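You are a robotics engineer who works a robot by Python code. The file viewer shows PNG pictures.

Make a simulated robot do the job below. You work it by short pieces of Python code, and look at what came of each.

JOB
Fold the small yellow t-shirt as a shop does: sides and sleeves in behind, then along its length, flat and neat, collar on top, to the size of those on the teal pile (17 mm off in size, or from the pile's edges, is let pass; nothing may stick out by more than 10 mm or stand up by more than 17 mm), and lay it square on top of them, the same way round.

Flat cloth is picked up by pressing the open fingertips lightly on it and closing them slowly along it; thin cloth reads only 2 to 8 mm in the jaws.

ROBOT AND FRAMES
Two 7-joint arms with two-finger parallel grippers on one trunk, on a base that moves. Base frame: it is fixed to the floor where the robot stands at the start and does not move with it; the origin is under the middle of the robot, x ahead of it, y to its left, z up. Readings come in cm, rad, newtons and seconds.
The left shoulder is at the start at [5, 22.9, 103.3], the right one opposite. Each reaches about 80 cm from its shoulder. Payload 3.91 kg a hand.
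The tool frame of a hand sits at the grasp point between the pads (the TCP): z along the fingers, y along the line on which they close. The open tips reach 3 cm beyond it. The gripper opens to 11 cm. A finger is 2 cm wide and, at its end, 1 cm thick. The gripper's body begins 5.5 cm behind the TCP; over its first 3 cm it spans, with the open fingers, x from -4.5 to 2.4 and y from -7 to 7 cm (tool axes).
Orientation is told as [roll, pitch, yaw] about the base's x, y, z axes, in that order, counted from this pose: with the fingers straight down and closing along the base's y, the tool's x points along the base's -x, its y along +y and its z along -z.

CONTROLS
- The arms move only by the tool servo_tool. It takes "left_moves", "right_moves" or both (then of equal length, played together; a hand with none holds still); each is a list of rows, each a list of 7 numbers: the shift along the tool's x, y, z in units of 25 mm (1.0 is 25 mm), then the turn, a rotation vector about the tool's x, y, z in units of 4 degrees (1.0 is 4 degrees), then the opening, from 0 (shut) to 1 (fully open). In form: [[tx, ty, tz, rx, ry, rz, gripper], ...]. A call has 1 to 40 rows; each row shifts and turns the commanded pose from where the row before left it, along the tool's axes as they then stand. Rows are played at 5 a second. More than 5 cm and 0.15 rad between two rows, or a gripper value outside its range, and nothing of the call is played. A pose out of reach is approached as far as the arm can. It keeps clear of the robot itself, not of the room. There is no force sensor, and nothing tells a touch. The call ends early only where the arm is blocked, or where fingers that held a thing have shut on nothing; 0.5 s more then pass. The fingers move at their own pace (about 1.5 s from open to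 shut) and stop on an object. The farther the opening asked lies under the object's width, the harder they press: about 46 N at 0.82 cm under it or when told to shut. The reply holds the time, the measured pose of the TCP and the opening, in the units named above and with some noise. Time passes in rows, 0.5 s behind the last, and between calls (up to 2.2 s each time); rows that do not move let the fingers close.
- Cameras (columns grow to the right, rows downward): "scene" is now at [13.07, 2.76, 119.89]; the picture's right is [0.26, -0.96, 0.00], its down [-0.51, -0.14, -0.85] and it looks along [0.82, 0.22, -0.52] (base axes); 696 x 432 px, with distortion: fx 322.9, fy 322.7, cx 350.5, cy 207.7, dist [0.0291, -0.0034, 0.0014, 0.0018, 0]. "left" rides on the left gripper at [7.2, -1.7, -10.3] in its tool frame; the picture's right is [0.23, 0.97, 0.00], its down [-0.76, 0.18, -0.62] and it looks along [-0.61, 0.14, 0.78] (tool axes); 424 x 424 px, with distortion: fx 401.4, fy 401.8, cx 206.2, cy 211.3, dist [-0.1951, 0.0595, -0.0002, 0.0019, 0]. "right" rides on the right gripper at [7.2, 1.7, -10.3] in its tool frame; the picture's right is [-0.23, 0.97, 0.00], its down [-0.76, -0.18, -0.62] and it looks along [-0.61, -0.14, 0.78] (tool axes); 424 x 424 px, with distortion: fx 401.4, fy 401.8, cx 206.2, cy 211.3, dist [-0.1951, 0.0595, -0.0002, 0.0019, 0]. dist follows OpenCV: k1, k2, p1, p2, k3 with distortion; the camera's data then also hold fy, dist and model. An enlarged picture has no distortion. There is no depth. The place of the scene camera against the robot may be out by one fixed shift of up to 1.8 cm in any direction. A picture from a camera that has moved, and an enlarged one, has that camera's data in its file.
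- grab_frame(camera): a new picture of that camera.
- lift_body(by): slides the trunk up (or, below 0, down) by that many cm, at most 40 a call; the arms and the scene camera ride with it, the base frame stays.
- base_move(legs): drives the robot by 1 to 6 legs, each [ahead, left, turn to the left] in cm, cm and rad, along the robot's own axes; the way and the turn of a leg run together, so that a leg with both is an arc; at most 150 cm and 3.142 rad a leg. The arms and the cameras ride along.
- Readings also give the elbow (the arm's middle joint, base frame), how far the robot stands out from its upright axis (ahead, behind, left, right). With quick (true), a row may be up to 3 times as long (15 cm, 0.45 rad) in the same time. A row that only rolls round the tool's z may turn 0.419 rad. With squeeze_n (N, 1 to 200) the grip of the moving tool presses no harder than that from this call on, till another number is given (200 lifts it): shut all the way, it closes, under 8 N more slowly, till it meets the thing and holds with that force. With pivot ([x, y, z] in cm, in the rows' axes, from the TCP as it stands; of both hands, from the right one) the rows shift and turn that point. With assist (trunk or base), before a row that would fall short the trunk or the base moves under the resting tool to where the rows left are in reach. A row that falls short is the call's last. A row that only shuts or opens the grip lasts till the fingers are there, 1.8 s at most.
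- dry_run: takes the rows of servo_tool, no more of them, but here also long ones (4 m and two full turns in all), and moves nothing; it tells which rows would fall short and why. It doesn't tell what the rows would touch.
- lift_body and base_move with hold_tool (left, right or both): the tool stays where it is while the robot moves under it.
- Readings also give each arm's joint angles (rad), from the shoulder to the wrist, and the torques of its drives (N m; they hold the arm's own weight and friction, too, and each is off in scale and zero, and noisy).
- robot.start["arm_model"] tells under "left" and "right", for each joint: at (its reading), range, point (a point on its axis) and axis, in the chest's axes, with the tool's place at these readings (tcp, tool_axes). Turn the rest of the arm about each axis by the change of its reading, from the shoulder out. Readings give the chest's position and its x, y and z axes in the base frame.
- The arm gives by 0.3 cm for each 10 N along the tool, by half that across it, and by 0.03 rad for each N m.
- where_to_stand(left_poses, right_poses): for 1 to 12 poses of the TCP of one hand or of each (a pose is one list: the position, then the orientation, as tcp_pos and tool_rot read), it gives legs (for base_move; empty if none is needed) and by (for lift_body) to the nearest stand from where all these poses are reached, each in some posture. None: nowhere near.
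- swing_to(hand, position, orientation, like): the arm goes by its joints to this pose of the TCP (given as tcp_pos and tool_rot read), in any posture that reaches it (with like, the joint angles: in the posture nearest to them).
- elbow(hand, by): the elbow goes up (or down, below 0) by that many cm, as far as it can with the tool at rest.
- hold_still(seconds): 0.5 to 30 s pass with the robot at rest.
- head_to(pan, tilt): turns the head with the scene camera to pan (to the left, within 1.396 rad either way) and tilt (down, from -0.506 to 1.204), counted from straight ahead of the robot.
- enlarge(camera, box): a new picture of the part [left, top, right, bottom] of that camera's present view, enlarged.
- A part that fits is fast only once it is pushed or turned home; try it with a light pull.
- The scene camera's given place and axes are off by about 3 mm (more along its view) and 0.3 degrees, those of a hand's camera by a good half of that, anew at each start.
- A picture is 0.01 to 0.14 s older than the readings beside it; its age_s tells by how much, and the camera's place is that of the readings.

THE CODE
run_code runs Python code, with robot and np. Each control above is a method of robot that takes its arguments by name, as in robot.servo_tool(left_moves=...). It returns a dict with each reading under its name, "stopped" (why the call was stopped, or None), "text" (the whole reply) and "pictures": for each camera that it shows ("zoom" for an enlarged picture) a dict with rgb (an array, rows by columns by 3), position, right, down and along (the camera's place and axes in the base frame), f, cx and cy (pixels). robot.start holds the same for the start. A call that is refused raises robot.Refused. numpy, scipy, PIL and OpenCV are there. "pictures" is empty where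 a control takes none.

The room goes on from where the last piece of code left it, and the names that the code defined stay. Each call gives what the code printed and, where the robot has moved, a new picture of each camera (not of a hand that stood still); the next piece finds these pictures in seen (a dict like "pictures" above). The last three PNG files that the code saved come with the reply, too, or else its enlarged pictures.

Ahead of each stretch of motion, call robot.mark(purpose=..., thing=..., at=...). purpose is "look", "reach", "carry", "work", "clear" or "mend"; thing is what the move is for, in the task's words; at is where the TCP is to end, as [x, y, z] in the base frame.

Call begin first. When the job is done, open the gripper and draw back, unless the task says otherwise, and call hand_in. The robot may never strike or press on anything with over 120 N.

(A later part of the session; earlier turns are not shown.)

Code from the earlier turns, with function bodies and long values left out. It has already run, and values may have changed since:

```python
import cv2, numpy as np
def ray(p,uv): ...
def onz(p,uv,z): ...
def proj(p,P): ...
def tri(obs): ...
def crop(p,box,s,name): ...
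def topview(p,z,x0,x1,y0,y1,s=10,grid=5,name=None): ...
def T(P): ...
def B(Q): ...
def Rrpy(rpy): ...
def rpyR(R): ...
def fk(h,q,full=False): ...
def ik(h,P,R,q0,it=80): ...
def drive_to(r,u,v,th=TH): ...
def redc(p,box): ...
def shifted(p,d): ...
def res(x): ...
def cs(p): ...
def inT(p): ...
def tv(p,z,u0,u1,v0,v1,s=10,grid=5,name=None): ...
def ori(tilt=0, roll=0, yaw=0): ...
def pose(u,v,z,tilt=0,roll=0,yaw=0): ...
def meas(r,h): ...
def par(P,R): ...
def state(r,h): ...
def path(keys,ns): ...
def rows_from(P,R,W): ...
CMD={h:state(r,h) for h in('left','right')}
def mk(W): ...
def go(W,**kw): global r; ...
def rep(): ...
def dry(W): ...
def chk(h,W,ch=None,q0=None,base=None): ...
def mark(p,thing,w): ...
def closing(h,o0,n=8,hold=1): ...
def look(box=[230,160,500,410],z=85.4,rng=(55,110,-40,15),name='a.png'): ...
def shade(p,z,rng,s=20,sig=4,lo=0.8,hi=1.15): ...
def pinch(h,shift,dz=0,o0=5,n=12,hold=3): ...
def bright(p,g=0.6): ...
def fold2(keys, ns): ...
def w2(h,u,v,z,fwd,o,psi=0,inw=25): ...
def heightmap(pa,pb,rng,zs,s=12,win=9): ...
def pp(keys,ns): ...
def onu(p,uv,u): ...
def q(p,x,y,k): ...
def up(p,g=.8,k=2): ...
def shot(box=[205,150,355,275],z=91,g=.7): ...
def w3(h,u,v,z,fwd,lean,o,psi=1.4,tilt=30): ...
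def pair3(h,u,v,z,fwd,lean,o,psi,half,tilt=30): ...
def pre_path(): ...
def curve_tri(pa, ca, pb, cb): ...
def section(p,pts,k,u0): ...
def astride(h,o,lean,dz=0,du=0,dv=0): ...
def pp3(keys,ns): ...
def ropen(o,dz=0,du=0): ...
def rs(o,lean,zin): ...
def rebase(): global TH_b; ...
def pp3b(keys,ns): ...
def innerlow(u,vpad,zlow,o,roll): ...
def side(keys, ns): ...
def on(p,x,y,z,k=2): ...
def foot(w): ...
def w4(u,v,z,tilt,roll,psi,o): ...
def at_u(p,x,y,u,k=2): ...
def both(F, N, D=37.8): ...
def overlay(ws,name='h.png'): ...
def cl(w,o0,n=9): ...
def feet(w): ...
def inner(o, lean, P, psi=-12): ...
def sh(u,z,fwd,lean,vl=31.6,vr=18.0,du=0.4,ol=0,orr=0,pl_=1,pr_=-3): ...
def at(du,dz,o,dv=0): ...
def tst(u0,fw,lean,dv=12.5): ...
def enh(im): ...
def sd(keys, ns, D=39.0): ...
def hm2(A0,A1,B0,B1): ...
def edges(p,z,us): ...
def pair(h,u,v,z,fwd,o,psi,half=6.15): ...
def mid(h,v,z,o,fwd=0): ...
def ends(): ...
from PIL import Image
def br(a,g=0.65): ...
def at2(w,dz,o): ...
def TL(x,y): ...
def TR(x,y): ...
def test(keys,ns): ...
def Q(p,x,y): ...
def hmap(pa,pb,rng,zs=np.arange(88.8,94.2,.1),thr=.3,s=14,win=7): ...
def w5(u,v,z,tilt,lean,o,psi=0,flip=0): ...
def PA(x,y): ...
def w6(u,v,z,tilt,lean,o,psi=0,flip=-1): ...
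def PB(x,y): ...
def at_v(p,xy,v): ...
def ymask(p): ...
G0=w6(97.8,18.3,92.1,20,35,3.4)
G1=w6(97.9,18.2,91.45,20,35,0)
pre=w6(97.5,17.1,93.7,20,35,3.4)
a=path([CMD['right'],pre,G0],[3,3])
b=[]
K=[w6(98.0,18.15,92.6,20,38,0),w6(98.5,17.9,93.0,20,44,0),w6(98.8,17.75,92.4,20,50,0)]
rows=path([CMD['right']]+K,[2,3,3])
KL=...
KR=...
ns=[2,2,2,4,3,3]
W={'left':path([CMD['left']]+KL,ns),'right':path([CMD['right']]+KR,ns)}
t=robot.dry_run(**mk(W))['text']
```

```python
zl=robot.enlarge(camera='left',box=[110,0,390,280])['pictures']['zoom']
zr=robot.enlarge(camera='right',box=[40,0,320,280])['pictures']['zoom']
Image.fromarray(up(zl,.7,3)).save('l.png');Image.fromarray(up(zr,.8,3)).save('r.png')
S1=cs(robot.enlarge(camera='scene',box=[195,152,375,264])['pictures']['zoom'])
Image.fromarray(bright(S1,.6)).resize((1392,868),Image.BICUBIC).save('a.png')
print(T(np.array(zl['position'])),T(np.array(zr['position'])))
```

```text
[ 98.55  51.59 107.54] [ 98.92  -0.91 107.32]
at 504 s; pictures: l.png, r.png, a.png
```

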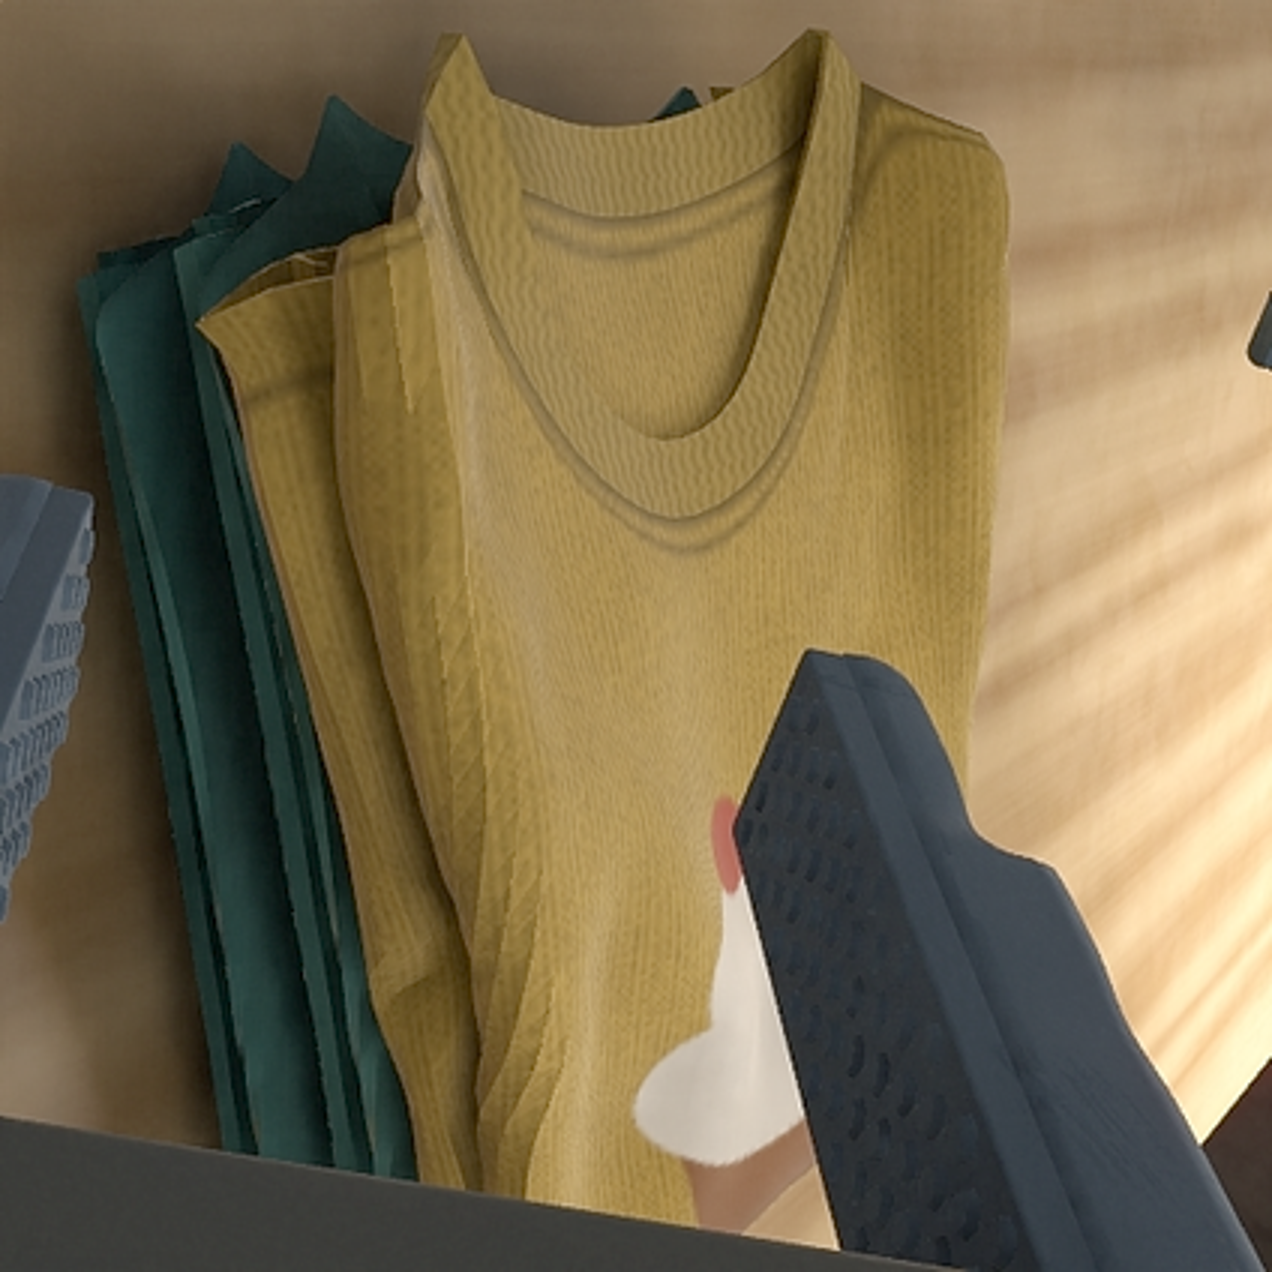

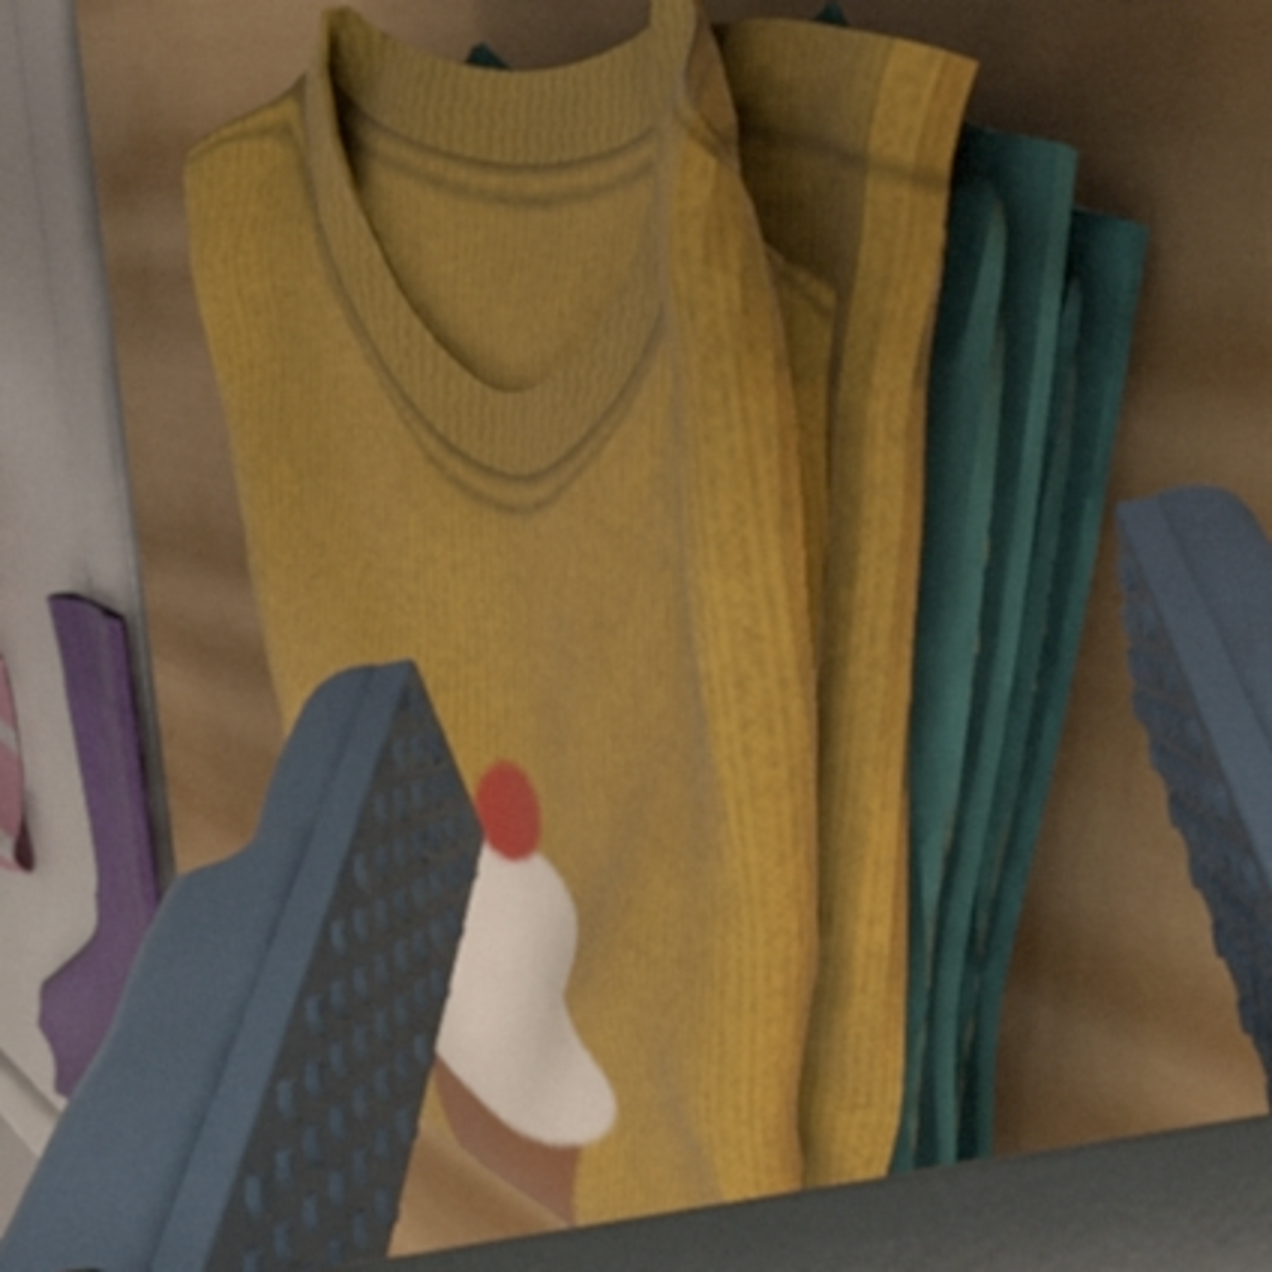

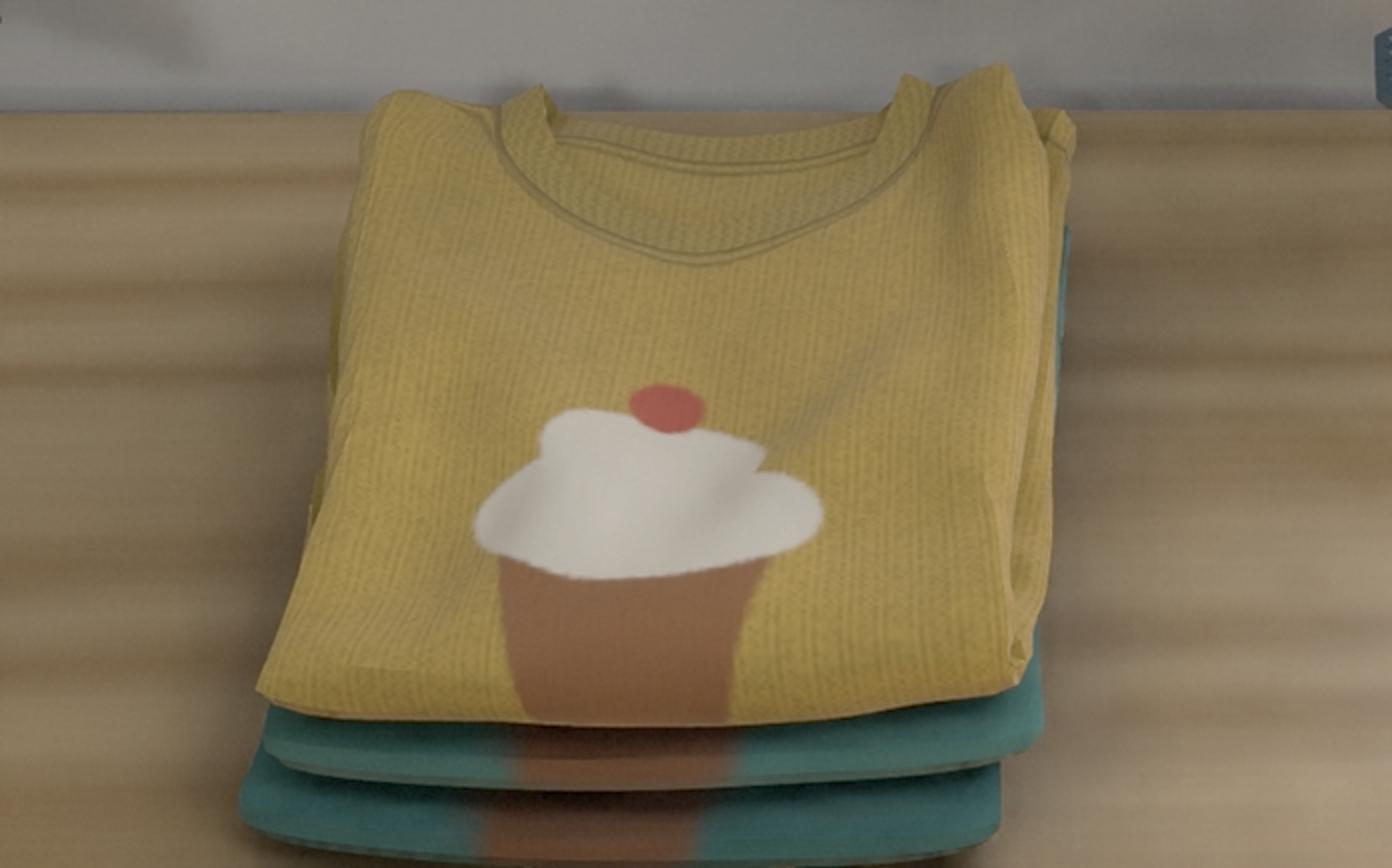

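```python
def L3(x,y): return q(zl,x,y,3)
def R3(x,y): return q(zr,x,y,3)
F=[('L collar tip',[Q(S1,541,85),L3(455,33),R3(340,8)]),('R collar tip',[Q(S1,905,73),L3(820,30)]),('R collar seam',[Q(S1,936,88),L3(861,82)]),('L collar seam',[Q(S1,499,107),R3(305,70)]),('R shoulder top',[Q(S1,1001,65),L3(985,135)]),('R shoulder top',[Q(S1,1001,65),L3(985,135),R3(685,100)]),('L shoulder top',[Q(S1,400,91),R3(188,160)]),('L shoulder top',[Q(S1,400,91),L3(390,228),R3(188,160)]),
('neck',[Q(S1,695,258),L3(680,535),R3(525,492)]),('back collar',[Q(S1,715,169),L3(620,235),R3(530,185)]),('cherry',[Q(S1,667,408),R3(508,810)]),('cherry',[Q(S1,667,408),L3(728,845),R3(508,810)]),('cream L',[Q(S1,474,522),L3(635,1105)]),('cream R',[Q(S1,823,512),R3(616,1110)]),('cup L',[Q(S1,499,556),L3(683,1160)]),('cup R',[Q(S1,768,556),R3(582,1145)]),
('hem R top',[Q(S1,1060,110),R3(893,40)]),('hem R out',[Q(S1,1076,130),R3(978,62)]),('Z tip',[Q(S1,1046,175),R3(837,290)]),('pile collar L',[L3(333,96),R3(481,43)]),('pile collar R',[L3(688,87),R3(832,5)]),('pile R far',[Q(S1,1069,227),R3(1076,152)])]
for n,obs in F:
    X,e=tri(obs);print(n,np.round(T(X),1),np.round(e,1))
print('right ridge');
for a in [(1003,175),(1008,250),(1003,380),(998,500),(985,620),(970,740)]: print([np.round(at_v(zl,L3(*a)[1],v),1).tolist() for v in(17.3,18.0)])
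print('left ridge')
for a in [(187,170),(200,300),(228,400),(248,550),(280,700)]: print([np.round(at_v(zr,R3(*a)[1],v),1).tolist() for v in(32.5,33.5,34.3)])
for n,a,zs in [('hem L corner',(196,324),(89,89.5,90)),('hem L seam',(240,400),(89.5,90)),('pile top L',(176,252),(87.3,87.8)),('pile low L',(79,280),(85.5,86))]:
    print(n,[np.round(T(onz(zl,L3(*a)[1],z)[0]),1).tolist() for z in zs])
```

```text
L collar tip [101.9  31.   90.5] [2.6 2.7 4.5]
R collar tip [102.4  21.   90.7] [0.4 0.7]
R collar seam [101.5  20.   90.9] [1. 1.]
L collar seam [100.8  32.   90.6] [0.7 0.7]
R shoulder top [100.4  18.   92.4] [1.3 1.3]
R shoulder top [100.2  18.   92.5] [0.2 4.5 6.9]
L shoulder top [99.2 34.  92.3] [1. 1.]
L shoulder top [99.4 34.2 92.1] [3.2 5.2 3.9]
neck [94.1 25.5 90.4] [5.5 2.1 6. ]
back collar [99.2 26.  89.7] [1.9 3.1 4.6]
cherry [88.1 25.3 90.9] [1.8 1.5]
cherry [88.2 25.3 90.9] [2.6 2.9 2.6]
cream L [84.3 29.1 91. ] [3.2 2.5]
cream R [83.7 21.  91.6] [4.3 3.5]
cup L [82.9 28.1 91.4] [3.  2.2]
cup R [82.4 22.1 91.6] [3.4 2.7]
hem R top [100.8  16.5  90.5] [2.2 3.2]
hem R out [100.7  15.9  89.7] [5.5 8.1]
Z tip [97.8 16.8 90.7] [1.1 1.4]
pile collar L [101.5  30.6  87.6] [2.9 2.3]
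pile collar R [101.8  20.6  87.6] [3.2 4.2]
pile R far [99.7 16.2 87.2] [3.9 5.3]
right ridge
[[99.8, 17.3, 92.5], [99.7, 18.0, 92.9]]
[[98.4, 17.3, 92.7], [98.4, 18.0, 93.0]]
[[96.0, 17.3, 92.7], [96.0, 18.0, 93.0]]
[[93.6, 17.3, 92.6], [93.7, 18.0, 92.9]]
[[91.2, 17.3, 92.4], [91.3, 18.0, 92.7]]
[[88.5, 17.3, 92.1], [88.7, 18.0, 92.5]]
left ridge
[[99.0, 32.5, 92.9], [99.0, 33.5, 92.5], [99.0, 34.3, 92.1]]
[[96.7, 32.5, 92.9], [96.6, 33.5, 92.5], [96.6, 34.3, 92.1]]
[[94.9, 32.5, 92.5], [94.7, 33.5, 92.1], [94.6, 34.3, 91.7]]
[[91.9, 32.5, 92.4], [91.7, 33.5, 91.9], [91.5, 34.3, 91.6]]
[[88.7, 32.5, 92.0], [88.3, 33.5, 91.5], [88.1, 34.3, 91.1]]
hem L corner [[98.6, 35.2, 89.0], [98.6, 35.7, 89.5], [98.6, 36.1, 90.0]]
hem L seam [[97.6, 35.1, 89.5], [97.6, 35.5, 90.0]]
pile top L [[99.6, 33.9, 87.3], [99.6, 34.3, 87.8]]
pile low L [[99.4, 34.3, 85.5], [99.4, 34.7, 86.0]]
at 504 s; pictures: none, as the robot has not moved
```

```python
S3=cs(robot.enlarge(camera='scene',box=[295,155,351,190])['pictures']['zoom'])
Image.fromarray(bright(S3,.6)).resize((1392,868),Image.BICUBIC).save('a.png')
zb=robot.enlarge(camera='right',box=[160,0,280,120])['pictures']['zoom']
g=zb['rgb'].astype(np.float32);g=np.clip((g-20)*1.7,0,255).astype(np.uint8)
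Image.fromarray(g).resize((1272,1272),Image.BICUBIC).save('r.png')
S4=cs(robot.enlarge(camera='scene',box=[280,185,390,254])['pictures']['zoom'])
Image.fromarray(bright(S4,.6)).resize((1392,868),Image.BICUBIC).save('b.png')
```

```text
at 504 s; pictures: a.png, r.png, b.png
```

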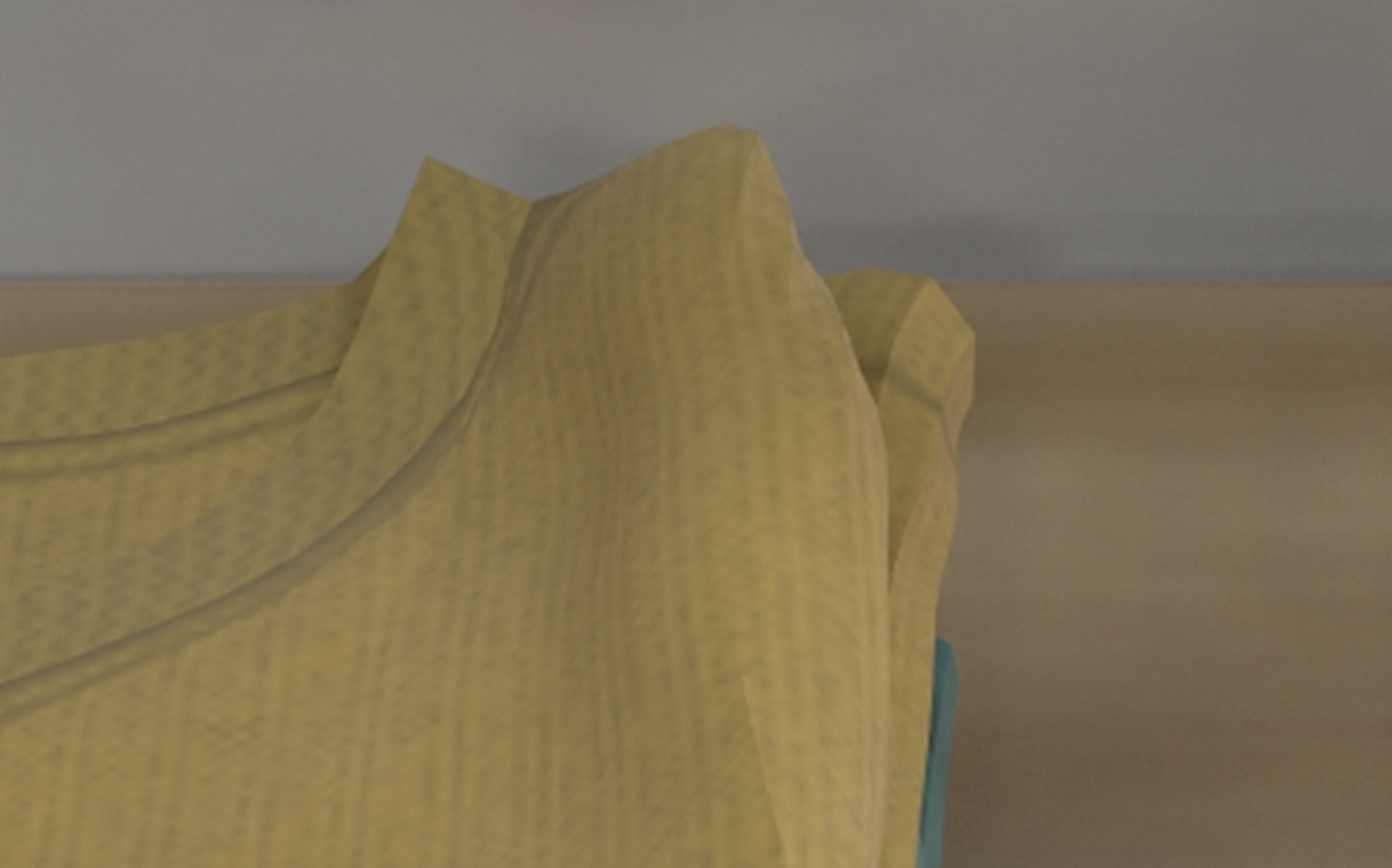

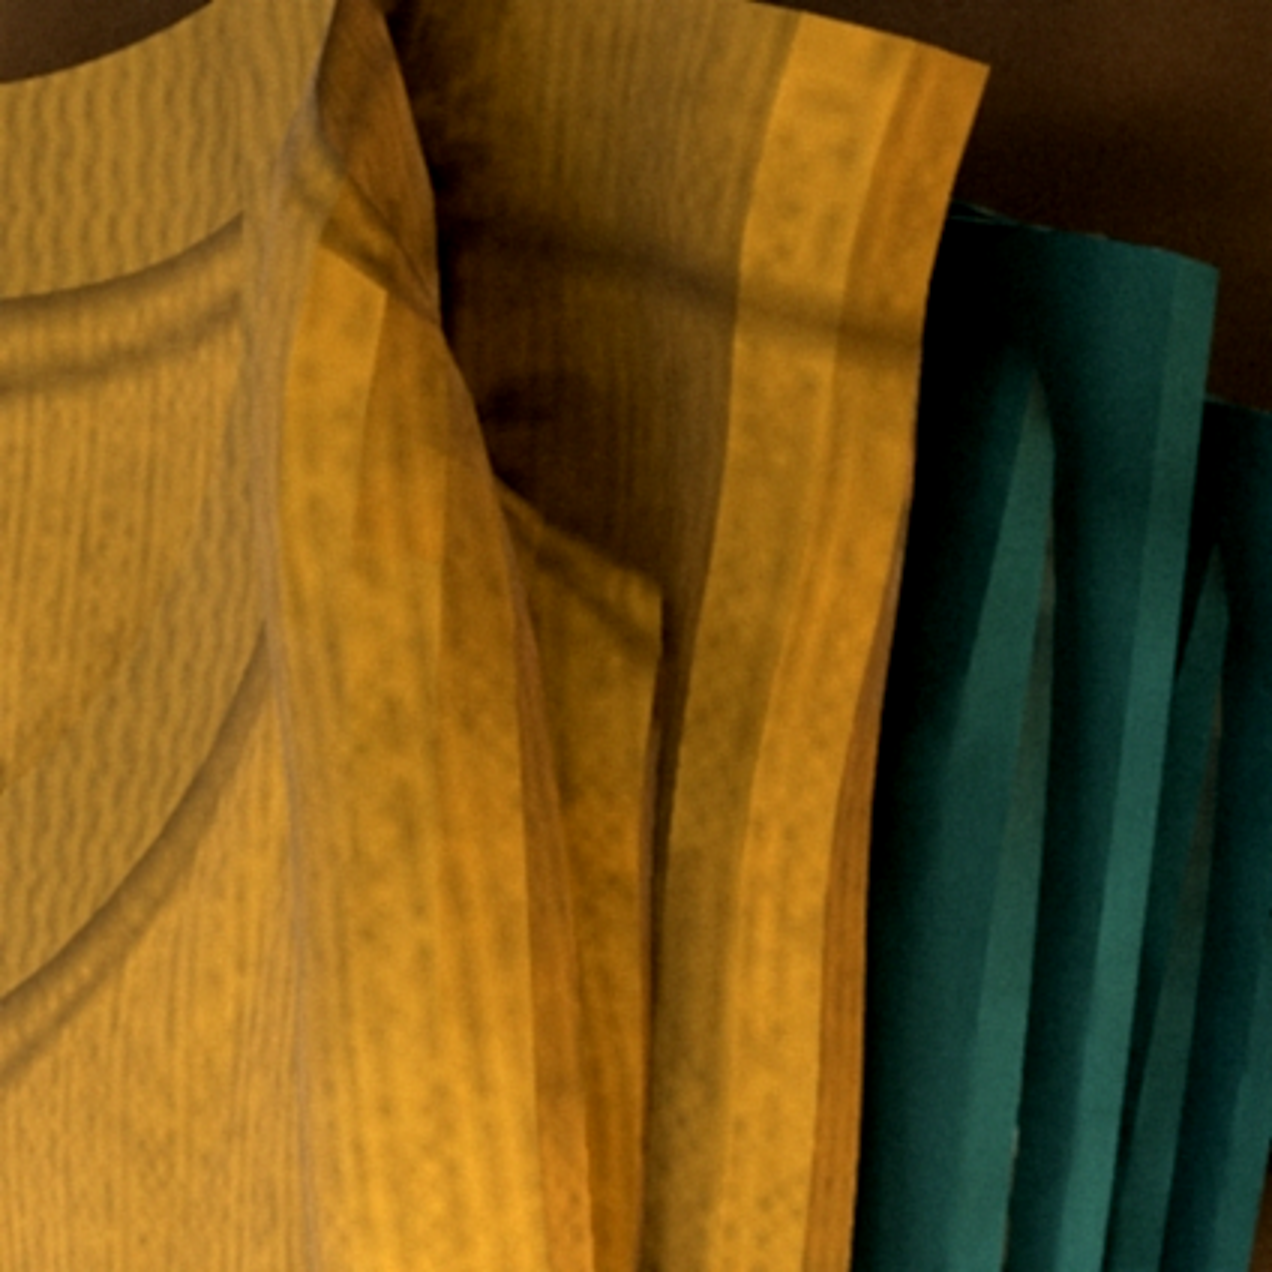

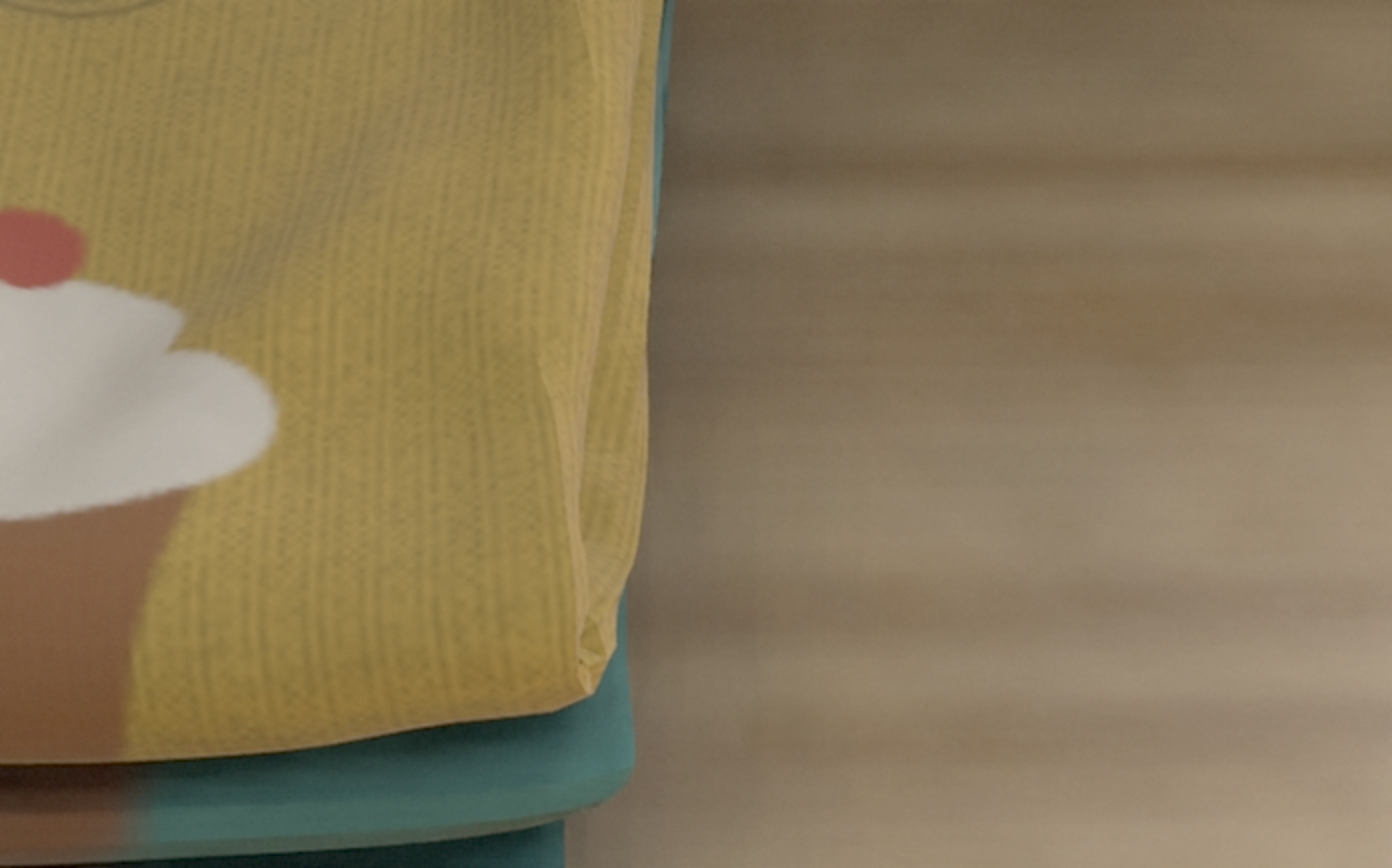

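```python
def Z3(x,y): return q(zb,x,y,3)
for n,obs in [('ridge end top',[Q(S3,757,133),Z3(322,245)]),('ridge end top b',[Q(S3,720,127),Z3(290,195)]),('ridge end out',[Q(S3,800,258),Z3(440,325)]),('hem top',[Q(S3,932,277),Z3(802,12)]),('hem out',[Q(S3,973,330),Z3(918,42)]),('hem seam',[Q(S3,895,370),Z3(738,298)]),('hem seam out',[Q(S3,940,405),Z3(838,325)])]:
    X,e=tri(obs);print(n,np.round(T(X),2),np.round(e,1))
for z in (90,90.4,90.8): print('Z tip',np.round(T(onz(zb,Z3(660,590)[1],z)[0]),1))
# ridge top: both hand cameras see its outline from opposite sides
for a,b in [((1008,250),(663,250)),((1003,380),(677,400)),((998,500),(688,540)),((985,620),(697,660)),((970,740),(712,780))]:
    o1=T(np.array(zl['position']));p1=at_v(zl,L3(*a)[1],18)
    o2=T(np.array(zr['position']));p2=at_v(zr,R3(*b)[1],18)
    s1=(o1[2]-p1[2])/(o1[1]-18);s2=(o2[2]-p2[2])/(o2[1]-18)
    dv=(p2[2]-p1[2])/(s1-s2);print('u',round(p1[0],1),round(p2[0],1),'roof apex v,z',round(18+dv,2),round(p1[2]+s1*dv,2))
```

```text
ridge end top [99.59 17.73 92.79] [8.5 8.9]
ridge end top b [99.83 18.08 92.72] [6.8 7.1]
ridge end out [99.16 17.47 91.98] [0.5 0.3]
hem top [100.83  16.4   90.5 ] [6.7 7.2]
hem out [100.73  16.04  89.99] [8.3 8.9]
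hem seam [99.4  16.68 90.56] [5.3 5.4]
hem seam out [99.31 16.27 90.22] [8.1 8.3]
Z tip [97.8 17.7 90. ]
Z tip [97.8 17.3 90.4]
Z tip [97.8 16.8 90.8]
u 98.4 98.2 roof apex v,z 17.84 92.93
u 96.0 96.4 roof apex v,z 17.65 92.81
u 93.7 94.5 roof apex v,z 17.49 92.71
u 91.3 92.7 roof apex v,z 17.5 92.5
u 88.7 90.8 roof apex v,z 17.46 92.21
at 504 s; pictures: none, as the robot has not moved
```

```python
zl0,zr0,S10=zl,zr,S1
K=[w6(96.6,14.8,96.6,17,26,1.5),w6(97.5,17.7,94.2,14,8,0),w6(97.6,17.75,92.6,14,5,0),w6(97.6,17.3,90.95,14,5,0),w6(97.6,17.25,90.8,14,5,0),w6(97.6,17.2,92.6,14,5,0),w6(97.2,16.3,95.2,15,14,0),w6(95,10.2,98,20,44,4)]
rows=path([CMD['right']]+K,[4,4,2,3,2,3,3,6])
print(np.round(feet(K[4]),1))
t=robot.dry_run(**mk({'right':rows}))['text'];print(t)
if 'every row' in t:
    mark('work','yellow t-shirt: pat the right shoulder flat',K[4])
    go({'right':rows})
    zl=robot.enlarge(camera='left',box=[110,0,390,280])['pictures']['zoom']
    Image.fromarray(np.hstack([up(zl0,.7,2),up(zl,.7,2)])).save('l.png')
    S1=cs(robot.enlarge(camera='scene',box=[195,152,375,264])['pictures']['zoom'])
    Image.fromarray(bright(S1,.6)).resize((1392,868),Image.BICUBIC).save('a.png')
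    zr=robot.enlarge(camera='right',box=[40,0,320,280])['pictures']['zoom'];Image.fromarray(up(zr,.8,3)).save('r.png')
```

```text
[[96.6 17.2 90.6]
 [98.6 17.2 91. ]
 [98.5 18.2 91.1]
 [96.6 18.2 90.6]
 [96.6 17.2 90.6]
 [98.6 17.2 91. ]
 [98.6 16.3 91. ]
 [96.7 16.3 90.5]]
right hand would fall short: row 10 (row 10: the arm is stretched; short by 0.7 cm and 0.017 rad; another posture of the arm reaches the last pose; with assist the robot looks for a place from which the rows are in reach)
at 504 s; pictures: scene
```

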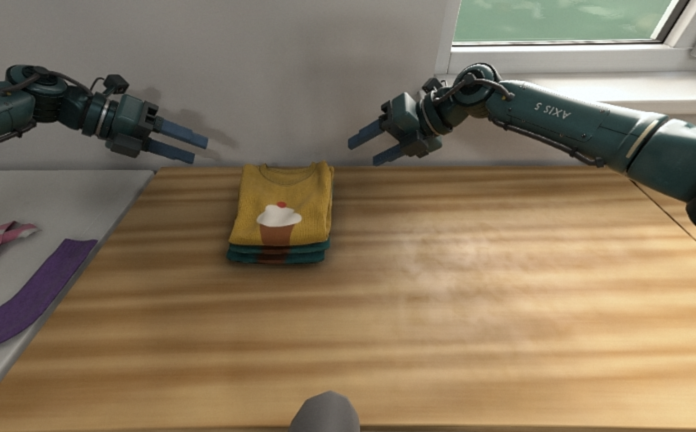

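```python
ok=False
for tl in (17,19,22):
    K=[w6(96.6,14.8,96.6,20,26,1.5),w6(97.5,17.7,94.2,tl,10,0),w6(97.6,17.75,92.65,tl,7,0),w6(97.6,17.3,91.0,tl,7,0),w6(97.6,17.25,90.87,tl,7,0),w6(97.6,17.2,92.6,tl,7,0),w6(97.2,16.3,95.2,tl,15,0),w6(95,10.2,98,20,44,4)]
    rows=path([CMD['right']]+K,[4,4,2,3,2,3,3,6])
    t=robot.dry_run(**mk({'right':rows}))['text'];print(tl,t[:100])
    if 'every row' in t: ok=True;break
if ok:
    mark('work','yellow t-shirt: pat the right shoulder flat',K[4])
    go({'right':rows})
    zl=robot.enlarge(camera='left',box=[110,0,390,280])['pictures']['zoom']
    Image.fromarray(np.hstack([up(zl0,.7,2),up(zl,.7,2)])).save('l.png')
    S1=cs(robot.enlarge(camera='scene',box=[195,152,375,264])['pictures']['zoom'])
    Image.fromarray(bright(S1,.6)).resize((1392,868),Image.BICUBIC).save('a.png')
    zr=robot.enlarge(camera='right',box=[40,0,320,280])['pictures']['zoom'];Image.fromarray(up(zr,.8,3)).save('r.png')
```

```text
17 every row is in reach
t 509.8 stopped None
left [ 95.35  40.5   97.52  16.53 -50.64 161.07   6.02] dev [-0.15 -0.    0.02  0.1   0.14  0.19] tq [15.01  0.94  4.49  0.17  0.72 -0.06  0.05]
right [  94.87   10.1    98.12   14.59   45.95 -165.59    4.05] dev [-0.13 -0.1   0.12  0.35  0.17  0.22] tq [16.9  -1.16  6.13  0.62  0.41 -0.43  0.01]
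at 510 s; pictures: scene, right, l.png, a.png, r.png
```

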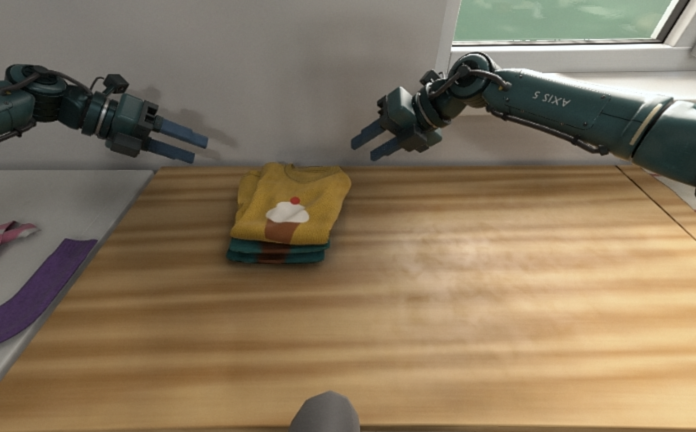

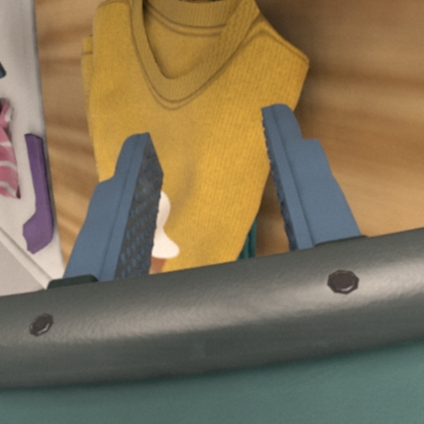

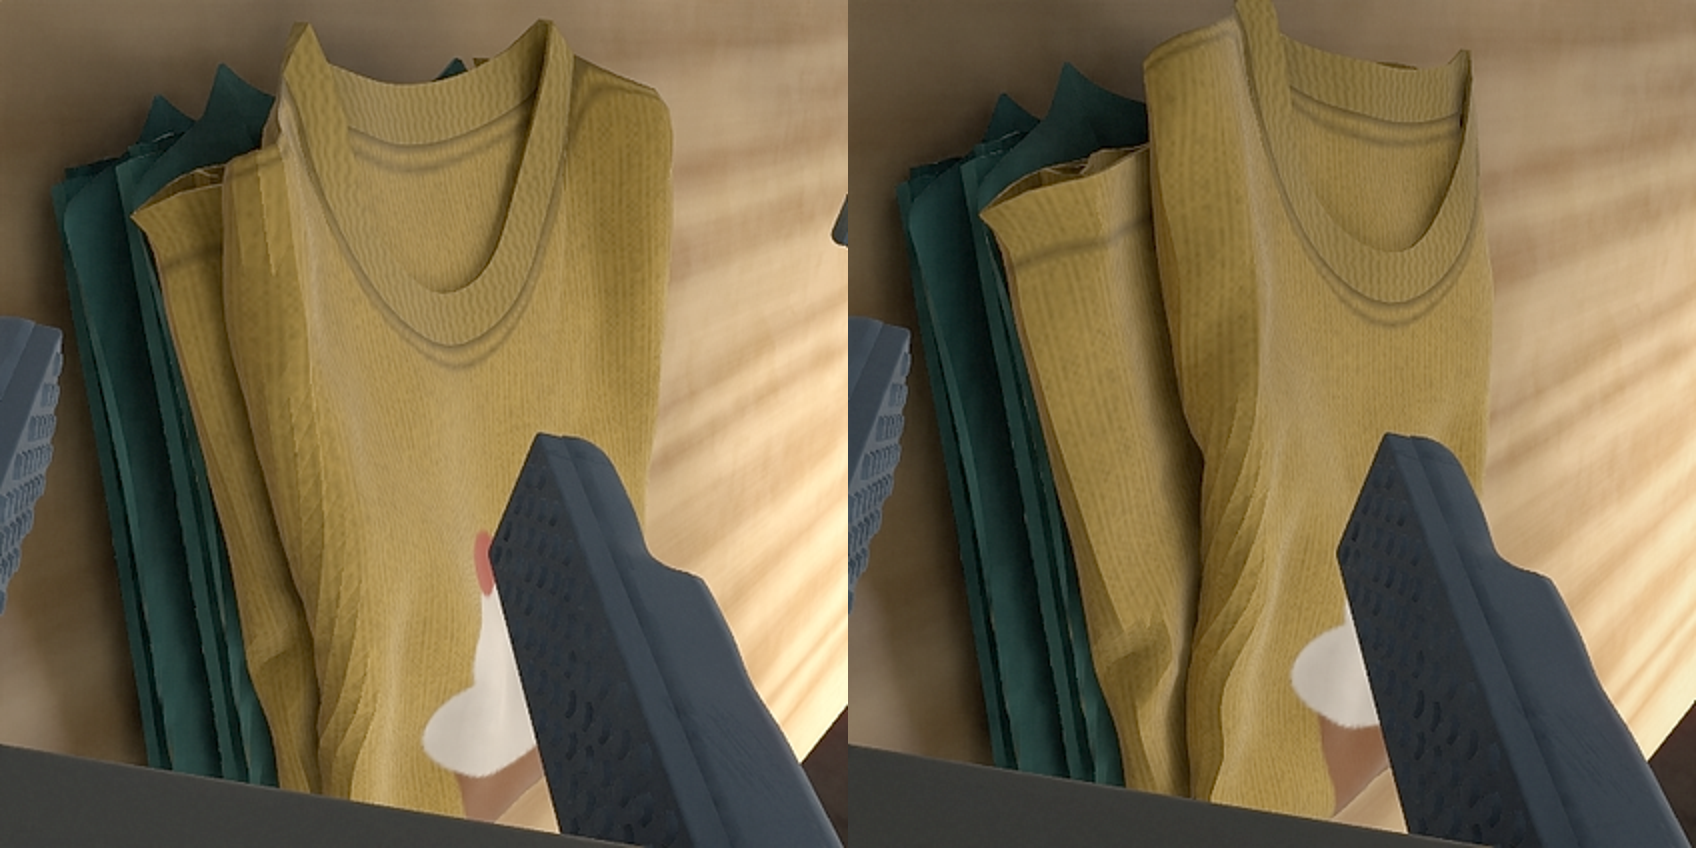

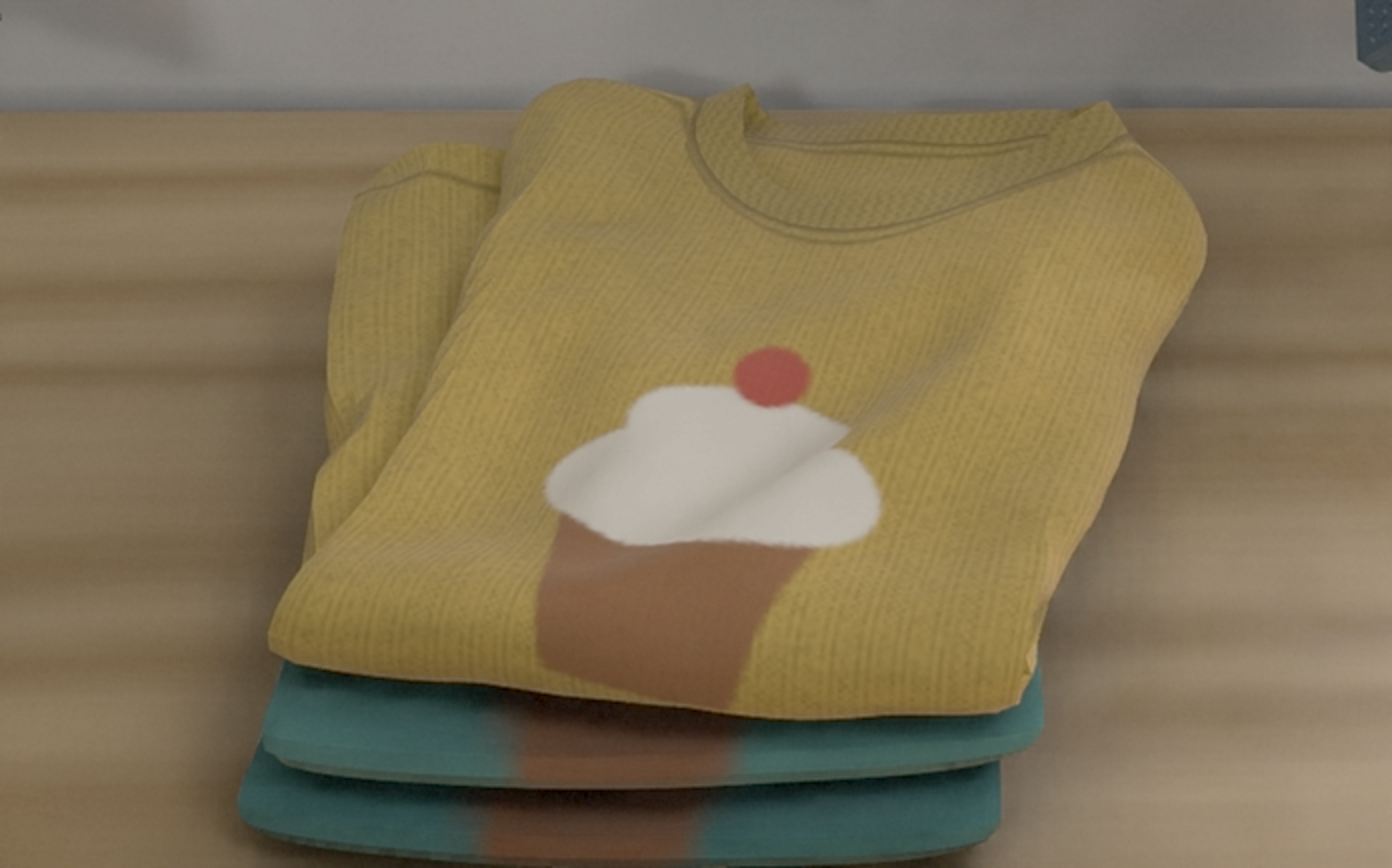

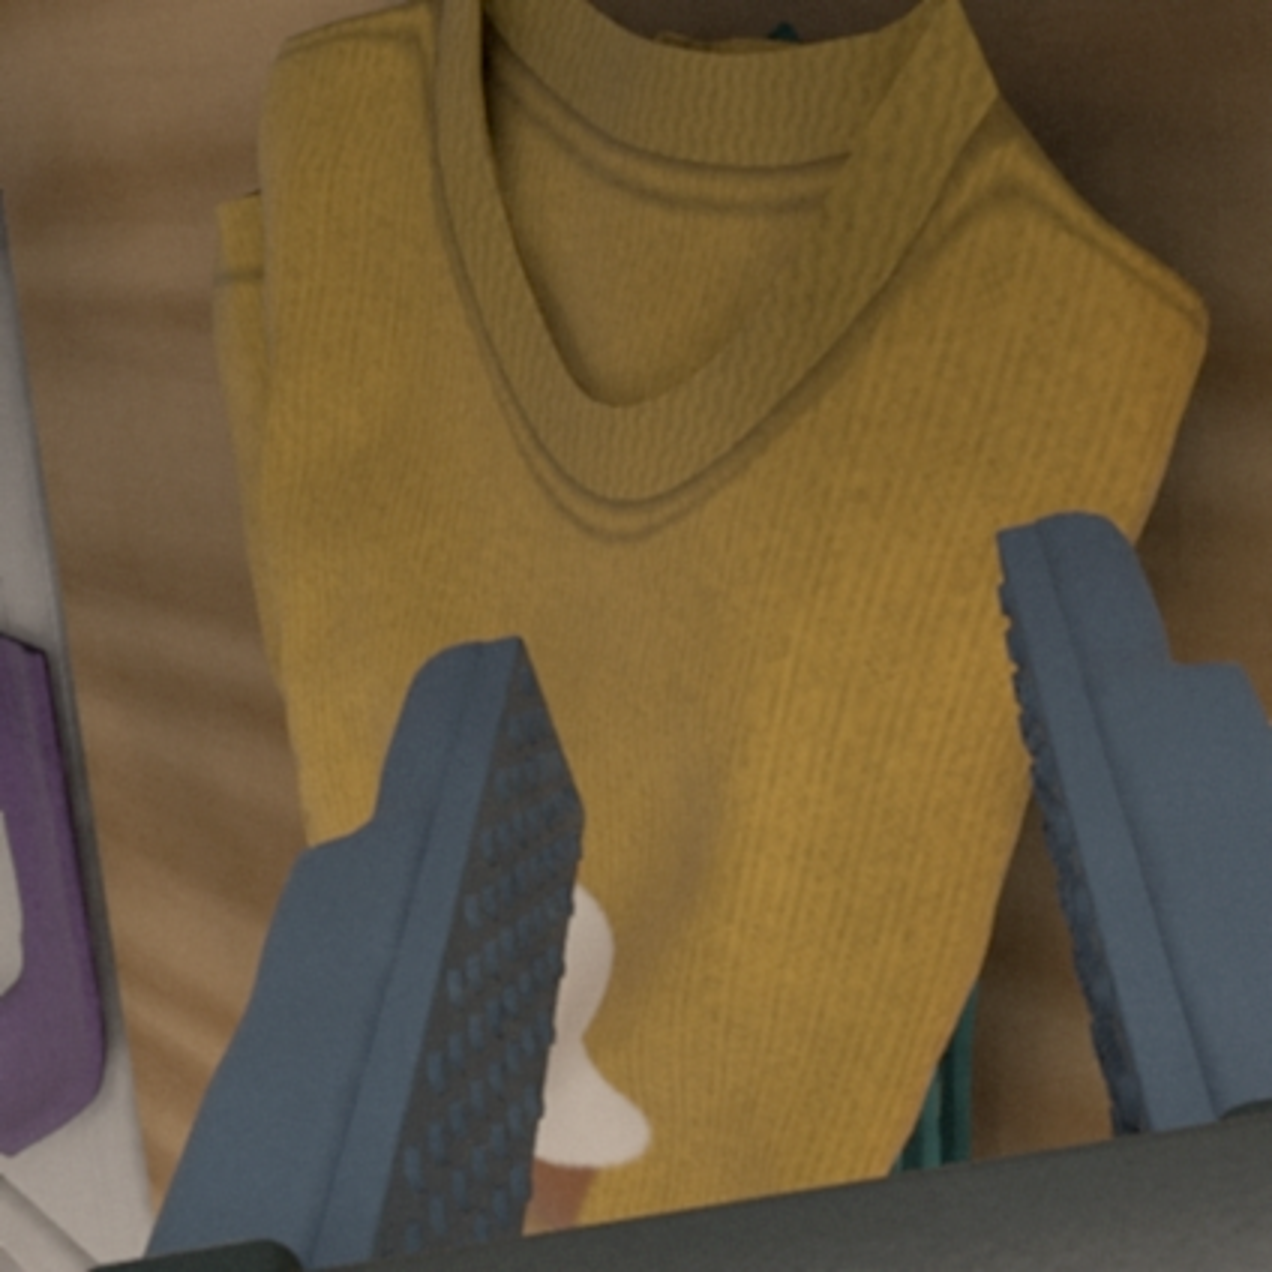

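```python
S1=cs(robot.enlarge(camera='scene',box=[205,152,385,264])['pictures']['zoom'])
Image.fromarray(bright(S1,.6)).resize((1392,868),Image.BICUBIC).save('a.png')
pl=robot.grab_frame(camera='left')['pictures']['left'];pr=robot.grab_frame(camera='right')['pictures']['right']
Image.fromarray(up(zl,.7,3)).save('l.png')
Image.fromarray(tv(S1,90.5,74,106,8,38,30,2)).save('b.png')
```

```text
at 510 s; pictures: a.png, l.png, b.png
```

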